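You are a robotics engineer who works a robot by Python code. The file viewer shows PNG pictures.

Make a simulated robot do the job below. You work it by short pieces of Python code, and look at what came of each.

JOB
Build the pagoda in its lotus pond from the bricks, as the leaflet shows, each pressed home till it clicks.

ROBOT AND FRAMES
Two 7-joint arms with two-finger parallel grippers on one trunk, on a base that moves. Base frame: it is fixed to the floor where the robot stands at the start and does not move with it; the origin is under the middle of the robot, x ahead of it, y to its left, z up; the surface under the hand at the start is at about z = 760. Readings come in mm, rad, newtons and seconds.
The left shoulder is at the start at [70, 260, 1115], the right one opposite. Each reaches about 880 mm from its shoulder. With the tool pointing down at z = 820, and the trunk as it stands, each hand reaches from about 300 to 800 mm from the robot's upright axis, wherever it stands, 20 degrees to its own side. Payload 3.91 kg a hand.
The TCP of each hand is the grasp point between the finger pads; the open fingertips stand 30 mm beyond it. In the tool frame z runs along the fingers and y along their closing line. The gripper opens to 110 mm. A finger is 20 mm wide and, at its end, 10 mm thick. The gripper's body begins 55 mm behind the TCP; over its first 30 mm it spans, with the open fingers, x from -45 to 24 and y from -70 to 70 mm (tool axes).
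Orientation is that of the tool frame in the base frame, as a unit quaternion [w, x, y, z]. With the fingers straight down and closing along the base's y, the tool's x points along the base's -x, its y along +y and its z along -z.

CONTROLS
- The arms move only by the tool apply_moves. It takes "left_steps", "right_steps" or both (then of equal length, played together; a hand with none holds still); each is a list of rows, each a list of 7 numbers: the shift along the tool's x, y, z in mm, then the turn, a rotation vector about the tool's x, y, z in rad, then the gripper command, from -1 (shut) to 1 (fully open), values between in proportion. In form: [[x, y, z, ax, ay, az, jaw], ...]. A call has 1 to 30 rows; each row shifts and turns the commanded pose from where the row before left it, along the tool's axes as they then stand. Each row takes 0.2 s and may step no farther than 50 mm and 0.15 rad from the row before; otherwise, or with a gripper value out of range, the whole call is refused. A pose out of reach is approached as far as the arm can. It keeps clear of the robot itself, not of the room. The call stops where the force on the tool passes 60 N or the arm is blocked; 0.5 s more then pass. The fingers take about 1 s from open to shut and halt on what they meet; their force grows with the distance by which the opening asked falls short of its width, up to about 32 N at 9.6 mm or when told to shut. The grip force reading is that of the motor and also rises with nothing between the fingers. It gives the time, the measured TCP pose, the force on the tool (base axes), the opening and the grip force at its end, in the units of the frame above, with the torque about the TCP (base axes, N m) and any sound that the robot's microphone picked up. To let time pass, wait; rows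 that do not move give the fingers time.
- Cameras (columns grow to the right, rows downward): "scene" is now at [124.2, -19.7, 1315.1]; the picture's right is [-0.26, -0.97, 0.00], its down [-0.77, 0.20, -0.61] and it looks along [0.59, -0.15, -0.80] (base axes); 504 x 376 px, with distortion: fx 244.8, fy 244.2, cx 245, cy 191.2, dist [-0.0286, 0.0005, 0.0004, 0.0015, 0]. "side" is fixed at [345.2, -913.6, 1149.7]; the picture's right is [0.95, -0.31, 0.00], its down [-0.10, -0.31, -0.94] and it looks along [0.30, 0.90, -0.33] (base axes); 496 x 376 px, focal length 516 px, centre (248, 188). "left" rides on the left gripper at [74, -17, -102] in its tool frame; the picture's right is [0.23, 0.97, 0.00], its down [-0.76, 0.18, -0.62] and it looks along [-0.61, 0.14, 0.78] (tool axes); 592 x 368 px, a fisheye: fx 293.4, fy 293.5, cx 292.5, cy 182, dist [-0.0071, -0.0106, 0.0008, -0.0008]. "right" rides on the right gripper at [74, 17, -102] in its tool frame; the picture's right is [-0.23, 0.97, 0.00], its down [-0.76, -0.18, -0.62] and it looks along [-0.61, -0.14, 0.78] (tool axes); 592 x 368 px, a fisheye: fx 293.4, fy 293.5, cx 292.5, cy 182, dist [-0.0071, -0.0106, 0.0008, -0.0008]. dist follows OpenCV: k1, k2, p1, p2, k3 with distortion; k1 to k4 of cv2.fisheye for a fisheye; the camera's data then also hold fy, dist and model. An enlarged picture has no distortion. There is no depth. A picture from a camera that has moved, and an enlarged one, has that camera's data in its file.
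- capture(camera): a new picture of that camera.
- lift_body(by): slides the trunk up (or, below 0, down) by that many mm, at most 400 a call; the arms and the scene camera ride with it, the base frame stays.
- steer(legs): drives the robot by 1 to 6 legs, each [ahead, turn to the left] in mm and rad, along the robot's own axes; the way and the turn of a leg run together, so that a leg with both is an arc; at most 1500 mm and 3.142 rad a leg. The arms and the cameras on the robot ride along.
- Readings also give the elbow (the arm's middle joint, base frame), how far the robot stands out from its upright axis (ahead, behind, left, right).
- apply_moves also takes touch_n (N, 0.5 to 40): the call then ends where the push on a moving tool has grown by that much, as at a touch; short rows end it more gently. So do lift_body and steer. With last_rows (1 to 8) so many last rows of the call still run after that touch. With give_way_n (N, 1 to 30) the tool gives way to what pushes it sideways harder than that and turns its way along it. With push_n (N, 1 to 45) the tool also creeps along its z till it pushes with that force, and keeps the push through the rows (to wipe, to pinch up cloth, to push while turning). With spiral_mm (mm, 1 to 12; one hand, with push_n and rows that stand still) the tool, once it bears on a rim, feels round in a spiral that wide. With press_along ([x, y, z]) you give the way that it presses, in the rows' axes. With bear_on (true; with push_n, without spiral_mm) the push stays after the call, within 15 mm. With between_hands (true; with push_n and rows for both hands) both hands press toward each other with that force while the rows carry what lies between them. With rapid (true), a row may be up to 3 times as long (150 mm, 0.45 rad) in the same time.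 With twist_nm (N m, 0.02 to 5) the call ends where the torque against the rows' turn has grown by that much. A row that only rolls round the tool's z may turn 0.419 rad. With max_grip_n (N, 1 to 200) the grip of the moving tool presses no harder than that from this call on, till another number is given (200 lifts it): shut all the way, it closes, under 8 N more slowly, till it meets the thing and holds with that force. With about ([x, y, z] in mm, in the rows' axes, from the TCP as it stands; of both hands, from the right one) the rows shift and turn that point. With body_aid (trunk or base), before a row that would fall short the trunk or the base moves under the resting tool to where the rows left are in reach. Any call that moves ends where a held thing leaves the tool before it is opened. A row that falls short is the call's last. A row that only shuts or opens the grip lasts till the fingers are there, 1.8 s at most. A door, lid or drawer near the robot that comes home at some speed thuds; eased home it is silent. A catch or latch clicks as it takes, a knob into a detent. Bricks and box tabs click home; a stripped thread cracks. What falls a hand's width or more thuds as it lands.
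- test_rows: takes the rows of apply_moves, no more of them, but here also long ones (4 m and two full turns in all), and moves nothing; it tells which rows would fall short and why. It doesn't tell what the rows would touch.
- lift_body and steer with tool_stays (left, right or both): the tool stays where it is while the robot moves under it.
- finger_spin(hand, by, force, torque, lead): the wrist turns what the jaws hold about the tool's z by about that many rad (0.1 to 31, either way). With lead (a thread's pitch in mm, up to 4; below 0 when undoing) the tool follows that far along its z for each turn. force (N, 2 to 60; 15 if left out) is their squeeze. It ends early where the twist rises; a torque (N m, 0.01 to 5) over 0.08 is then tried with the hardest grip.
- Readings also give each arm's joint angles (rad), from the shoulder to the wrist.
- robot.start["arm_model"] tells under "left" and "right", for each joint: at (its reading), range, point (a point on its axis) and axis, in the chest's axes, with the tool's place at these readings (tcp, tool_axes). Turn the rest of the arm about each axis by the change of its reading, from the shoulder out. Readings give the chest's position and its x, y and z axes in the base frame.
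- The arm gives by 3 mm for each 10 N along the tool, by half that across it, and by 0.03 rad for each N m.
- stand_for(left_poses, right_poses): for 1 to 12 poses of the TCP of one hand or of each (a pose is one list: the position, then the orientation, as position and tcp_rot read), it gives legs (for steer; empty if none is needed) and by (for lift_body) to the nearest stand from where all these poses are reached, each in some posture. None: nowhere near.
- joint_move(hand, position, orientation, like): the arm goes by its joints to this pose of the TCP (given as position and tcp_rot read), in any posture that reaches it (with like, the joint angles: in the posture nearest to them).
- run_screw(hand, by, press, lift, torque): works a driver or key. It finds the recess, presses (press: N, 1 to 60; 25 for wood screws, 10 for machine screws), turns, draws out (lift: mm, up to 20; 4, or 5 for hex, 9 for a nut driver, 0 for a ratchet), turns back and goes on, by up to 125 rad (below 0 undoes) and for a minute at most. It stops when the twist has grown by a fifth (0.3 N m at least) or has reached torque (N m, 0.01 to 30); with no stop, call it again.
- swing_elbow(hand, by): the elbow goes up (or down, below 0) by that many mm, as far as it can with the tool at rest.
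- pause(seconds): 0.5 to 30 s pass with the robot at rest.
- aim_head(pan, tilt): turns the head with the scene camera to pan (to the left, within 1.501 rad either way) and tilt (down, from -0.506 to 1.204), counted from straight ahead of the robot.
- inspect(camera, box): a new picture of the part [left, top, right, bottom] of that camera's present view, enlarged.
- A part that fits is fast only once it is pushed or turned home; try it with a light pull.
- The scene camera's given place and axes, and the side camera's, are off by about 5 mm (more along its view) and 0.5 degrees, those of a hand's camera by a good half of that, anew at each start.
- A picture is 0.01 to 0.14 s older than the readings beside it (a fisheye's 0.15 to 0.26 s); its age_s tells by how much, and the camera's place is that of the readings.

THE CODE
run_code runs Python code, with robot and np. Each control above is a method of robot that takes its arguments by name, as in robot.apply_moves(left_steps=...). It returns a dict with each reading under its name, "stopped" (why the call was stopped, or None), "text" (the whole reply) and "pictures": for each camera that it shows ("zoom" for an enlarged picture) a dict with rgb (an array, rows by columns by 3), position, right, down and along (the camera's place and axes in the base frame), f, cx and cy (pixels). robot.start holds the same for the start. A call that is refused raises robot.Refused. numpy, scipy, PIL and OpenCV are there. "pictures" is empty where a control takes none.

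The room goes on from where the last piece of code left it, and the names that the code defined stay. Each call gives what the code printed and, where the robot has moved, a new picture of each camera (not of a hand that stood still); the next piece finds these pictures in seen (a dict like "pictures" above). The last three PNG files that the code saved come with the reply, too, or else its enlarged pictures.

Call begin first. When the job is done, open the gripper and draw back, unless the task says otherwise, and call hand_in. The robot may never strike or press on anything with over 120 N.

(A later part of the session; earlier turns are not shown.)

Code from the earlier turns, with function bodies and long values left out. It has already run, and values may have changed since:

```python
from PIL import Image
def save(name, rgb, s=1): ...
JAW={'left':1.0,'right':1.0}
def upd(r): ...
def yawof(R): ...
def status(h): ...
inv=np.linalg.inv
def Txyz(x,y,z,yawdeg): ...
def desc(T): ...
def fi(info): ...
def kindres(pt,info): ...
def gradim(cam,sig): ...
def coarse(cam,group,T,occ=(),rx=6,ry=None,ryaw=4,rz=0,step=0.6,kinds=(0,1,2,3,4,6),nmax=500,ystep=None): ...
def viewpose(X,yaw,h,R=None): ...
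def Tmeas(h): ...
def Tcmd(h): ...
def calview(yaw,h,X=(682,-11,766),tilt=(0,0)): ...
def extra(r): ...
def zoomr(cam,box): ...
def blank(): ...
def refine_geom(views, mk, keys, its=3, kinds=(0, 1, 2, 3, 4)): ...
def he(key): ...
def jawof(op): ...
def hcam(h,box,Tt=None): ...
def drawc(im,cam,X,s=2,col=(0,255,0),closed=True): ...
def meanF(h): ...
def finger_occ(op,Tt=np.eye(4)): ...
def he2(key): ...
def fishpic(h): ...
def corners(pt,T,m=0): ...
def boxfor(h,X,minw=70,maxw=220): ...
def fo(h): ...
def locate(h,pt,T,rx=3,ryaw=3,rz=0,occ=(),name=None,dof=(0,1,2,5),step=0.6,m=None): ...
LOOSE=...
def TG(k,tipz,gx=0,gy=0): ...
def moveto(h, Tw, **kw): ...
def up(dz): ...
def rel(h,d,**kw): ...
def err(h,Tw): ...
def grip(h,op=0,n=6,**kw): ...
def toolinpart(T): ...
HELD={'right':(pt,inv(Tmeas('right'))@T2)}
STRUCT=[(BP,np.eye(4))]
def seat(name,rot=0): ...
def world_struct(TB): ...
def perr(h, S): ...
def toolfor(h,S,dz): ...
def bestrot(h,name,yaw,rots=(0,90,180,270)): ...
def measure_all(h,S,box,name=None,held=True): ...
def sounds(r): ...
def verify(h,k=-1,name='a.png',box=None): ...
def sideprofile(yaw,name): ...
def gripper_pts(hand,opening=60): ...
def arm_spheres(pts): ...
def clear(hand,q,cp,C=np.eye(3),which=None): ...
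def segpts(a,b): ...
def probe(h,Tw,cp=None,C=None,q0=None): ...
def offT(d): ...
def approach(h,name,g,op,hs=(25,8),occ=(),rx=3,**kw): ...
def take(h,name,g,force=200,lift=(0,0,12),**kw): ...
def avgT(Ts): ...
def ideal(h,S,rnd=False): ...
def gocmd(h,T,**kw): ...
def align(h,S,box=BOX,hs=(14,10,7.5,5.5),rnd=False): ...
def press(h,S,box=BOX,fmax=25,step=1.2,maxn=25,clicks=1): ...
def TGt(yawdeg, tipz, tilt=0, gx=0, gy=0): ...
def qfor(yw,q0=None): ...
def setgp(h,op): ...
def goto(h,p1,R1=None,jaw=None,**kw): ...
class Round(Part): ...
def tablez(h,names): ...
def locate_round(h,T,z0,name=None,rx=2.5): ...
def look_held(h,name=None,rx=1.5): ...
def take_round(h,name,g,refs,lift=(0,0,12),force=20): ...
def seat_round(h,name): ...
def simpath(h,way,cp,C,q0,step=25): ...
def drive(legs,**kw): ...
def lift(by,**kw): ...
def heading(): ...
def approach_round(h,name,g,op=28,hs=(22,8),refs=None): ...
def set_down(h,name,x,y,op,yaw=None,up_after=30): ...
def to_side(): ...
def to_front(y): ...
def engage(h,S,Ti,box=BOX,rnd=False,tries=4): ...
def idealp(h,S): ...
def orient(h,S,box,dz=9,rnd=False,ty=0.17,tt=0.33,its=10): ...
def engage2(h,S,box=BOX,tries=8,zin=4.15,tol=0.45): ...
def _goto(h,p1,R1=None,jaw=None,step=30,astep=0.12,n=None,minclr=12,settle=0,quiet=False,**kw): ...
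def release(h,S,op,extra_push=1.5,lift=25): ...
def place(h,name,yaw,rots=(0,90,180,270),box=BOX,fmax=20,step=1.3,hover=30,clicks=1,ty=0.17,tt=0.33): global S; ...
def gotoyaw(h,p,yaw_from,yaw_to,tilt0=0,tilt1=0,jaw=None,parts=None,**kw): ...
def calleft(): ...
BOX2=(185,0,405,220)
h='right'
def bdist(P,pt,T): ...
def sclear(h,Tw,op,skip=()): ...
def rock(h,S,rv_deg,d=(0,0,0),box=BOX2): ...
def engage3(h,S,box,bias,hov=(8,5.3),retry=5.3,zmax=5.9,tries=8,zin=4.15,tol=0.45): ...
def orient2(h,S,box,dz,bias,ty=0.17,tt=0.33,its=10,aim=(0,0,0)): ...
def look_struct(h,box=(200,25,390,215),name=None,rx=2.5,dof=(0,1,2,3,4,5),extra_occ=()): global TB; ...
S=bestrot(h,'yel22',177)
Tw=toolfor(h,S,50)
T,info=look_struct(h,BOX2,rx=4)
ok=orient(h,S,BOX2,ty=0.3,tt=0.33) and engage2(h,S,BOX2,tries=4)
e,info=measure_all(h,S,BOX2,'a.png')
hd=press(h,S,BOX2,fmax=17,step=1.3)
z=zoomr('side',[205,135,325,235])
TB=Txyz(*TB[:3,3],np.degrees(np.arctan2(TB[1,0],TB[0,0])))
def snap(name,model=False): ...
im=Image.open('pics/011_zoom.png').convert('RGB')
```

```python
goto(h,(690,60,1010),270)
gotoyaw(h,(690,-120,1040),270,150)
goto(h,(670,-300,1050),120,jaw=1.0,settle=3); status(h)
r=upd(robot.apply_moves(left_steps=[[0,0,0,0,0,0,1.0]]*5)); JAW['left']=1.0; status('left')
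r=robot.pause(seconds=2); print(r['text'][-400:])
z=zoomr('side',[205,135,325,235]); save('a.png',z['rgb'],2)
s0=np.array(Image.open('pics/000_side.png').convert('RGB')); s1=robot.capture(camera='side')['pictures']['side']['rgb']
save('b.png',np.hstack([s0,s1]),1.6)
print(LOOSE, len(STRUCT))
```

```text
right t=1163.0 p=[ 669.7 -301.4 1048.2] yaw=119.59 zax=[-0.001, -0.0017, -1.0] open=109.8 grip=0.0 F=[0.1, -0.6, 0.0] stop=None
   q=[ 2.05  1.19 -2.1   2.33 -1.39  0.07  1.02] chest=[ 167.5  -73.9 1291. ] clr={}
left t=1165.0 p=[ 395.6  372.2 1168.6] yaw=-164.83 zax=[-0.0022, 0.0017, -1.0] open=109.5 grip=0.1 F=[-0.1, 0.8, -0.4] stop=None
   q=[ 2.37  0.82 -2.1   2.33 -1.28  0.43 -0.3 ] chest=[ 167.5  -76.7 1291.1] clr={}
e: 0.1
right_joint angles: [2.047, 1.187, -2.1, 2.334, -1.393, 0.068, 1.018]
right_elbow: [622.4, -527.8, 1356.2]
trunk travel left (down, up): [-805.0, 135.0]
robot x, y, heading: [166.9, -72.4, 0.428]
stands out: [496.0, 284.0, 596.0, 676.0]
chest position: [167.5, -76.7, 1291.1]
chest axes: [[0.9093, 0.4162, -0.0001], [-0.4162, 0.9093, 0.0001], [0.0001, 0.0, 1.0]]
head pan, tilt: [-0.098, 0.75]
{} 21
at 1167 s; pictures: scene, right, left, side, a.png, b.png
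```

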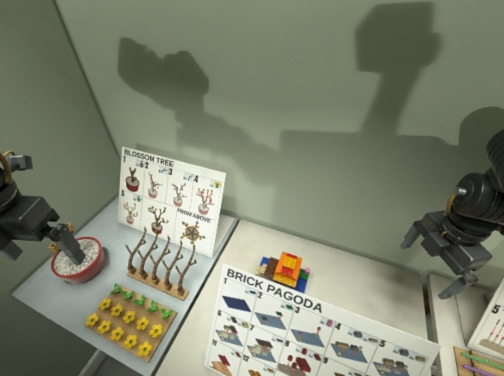

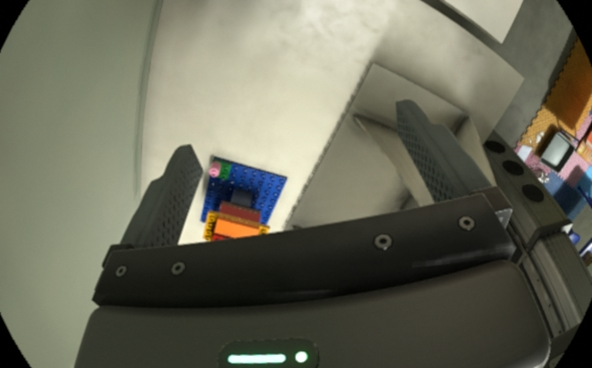

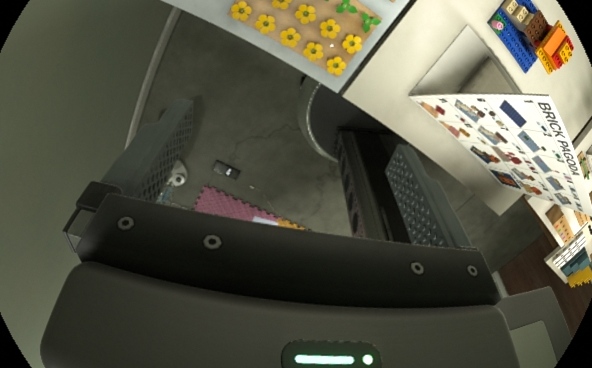

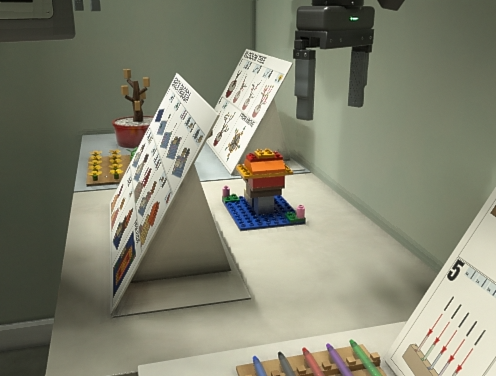

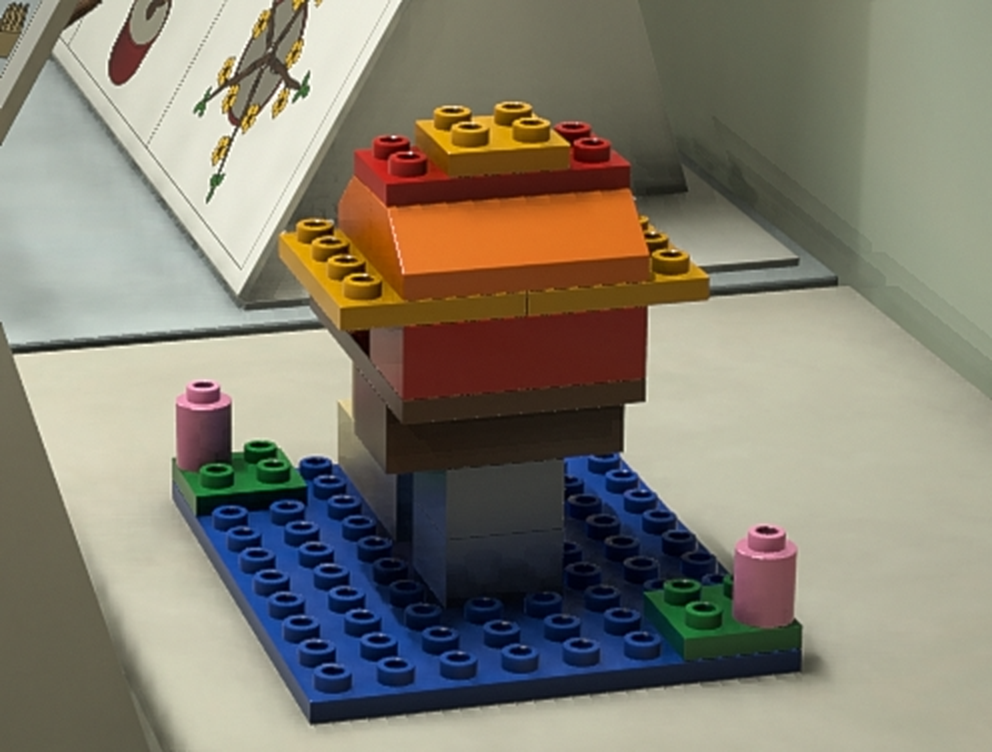

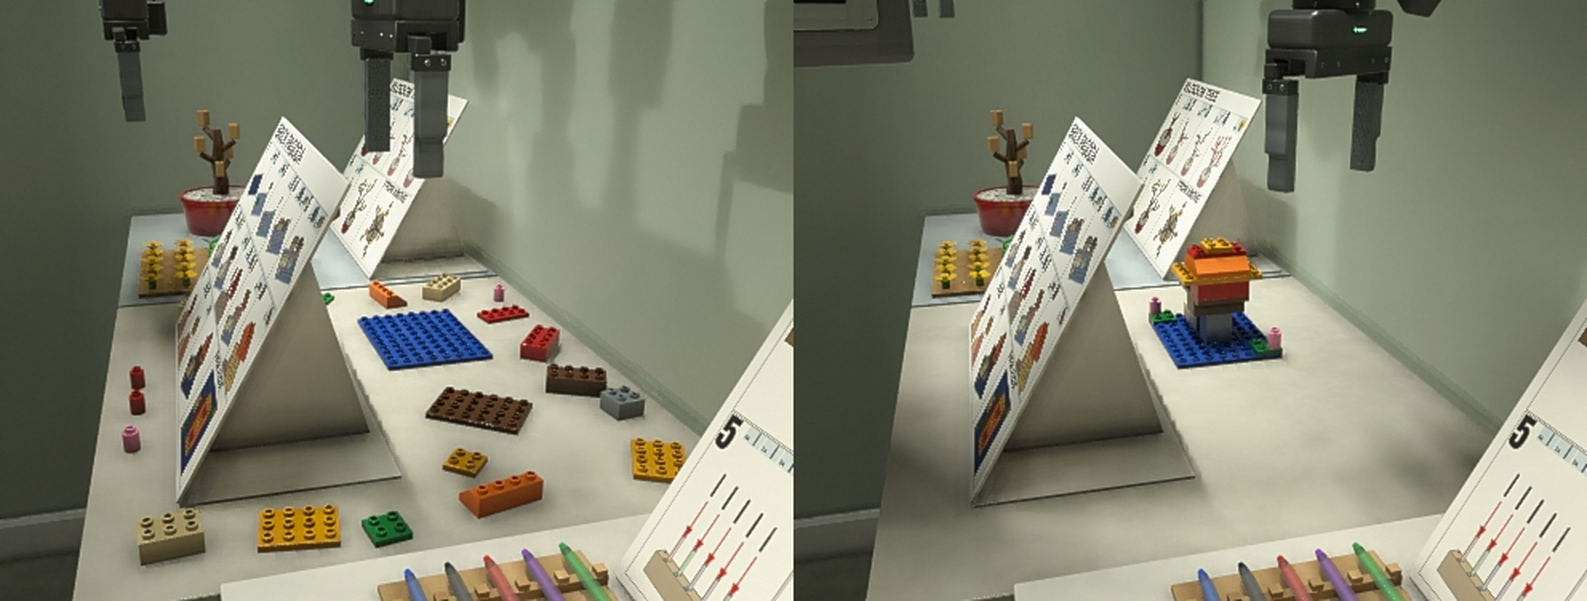

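Request:
hand_in()

```text
Handed in.
```

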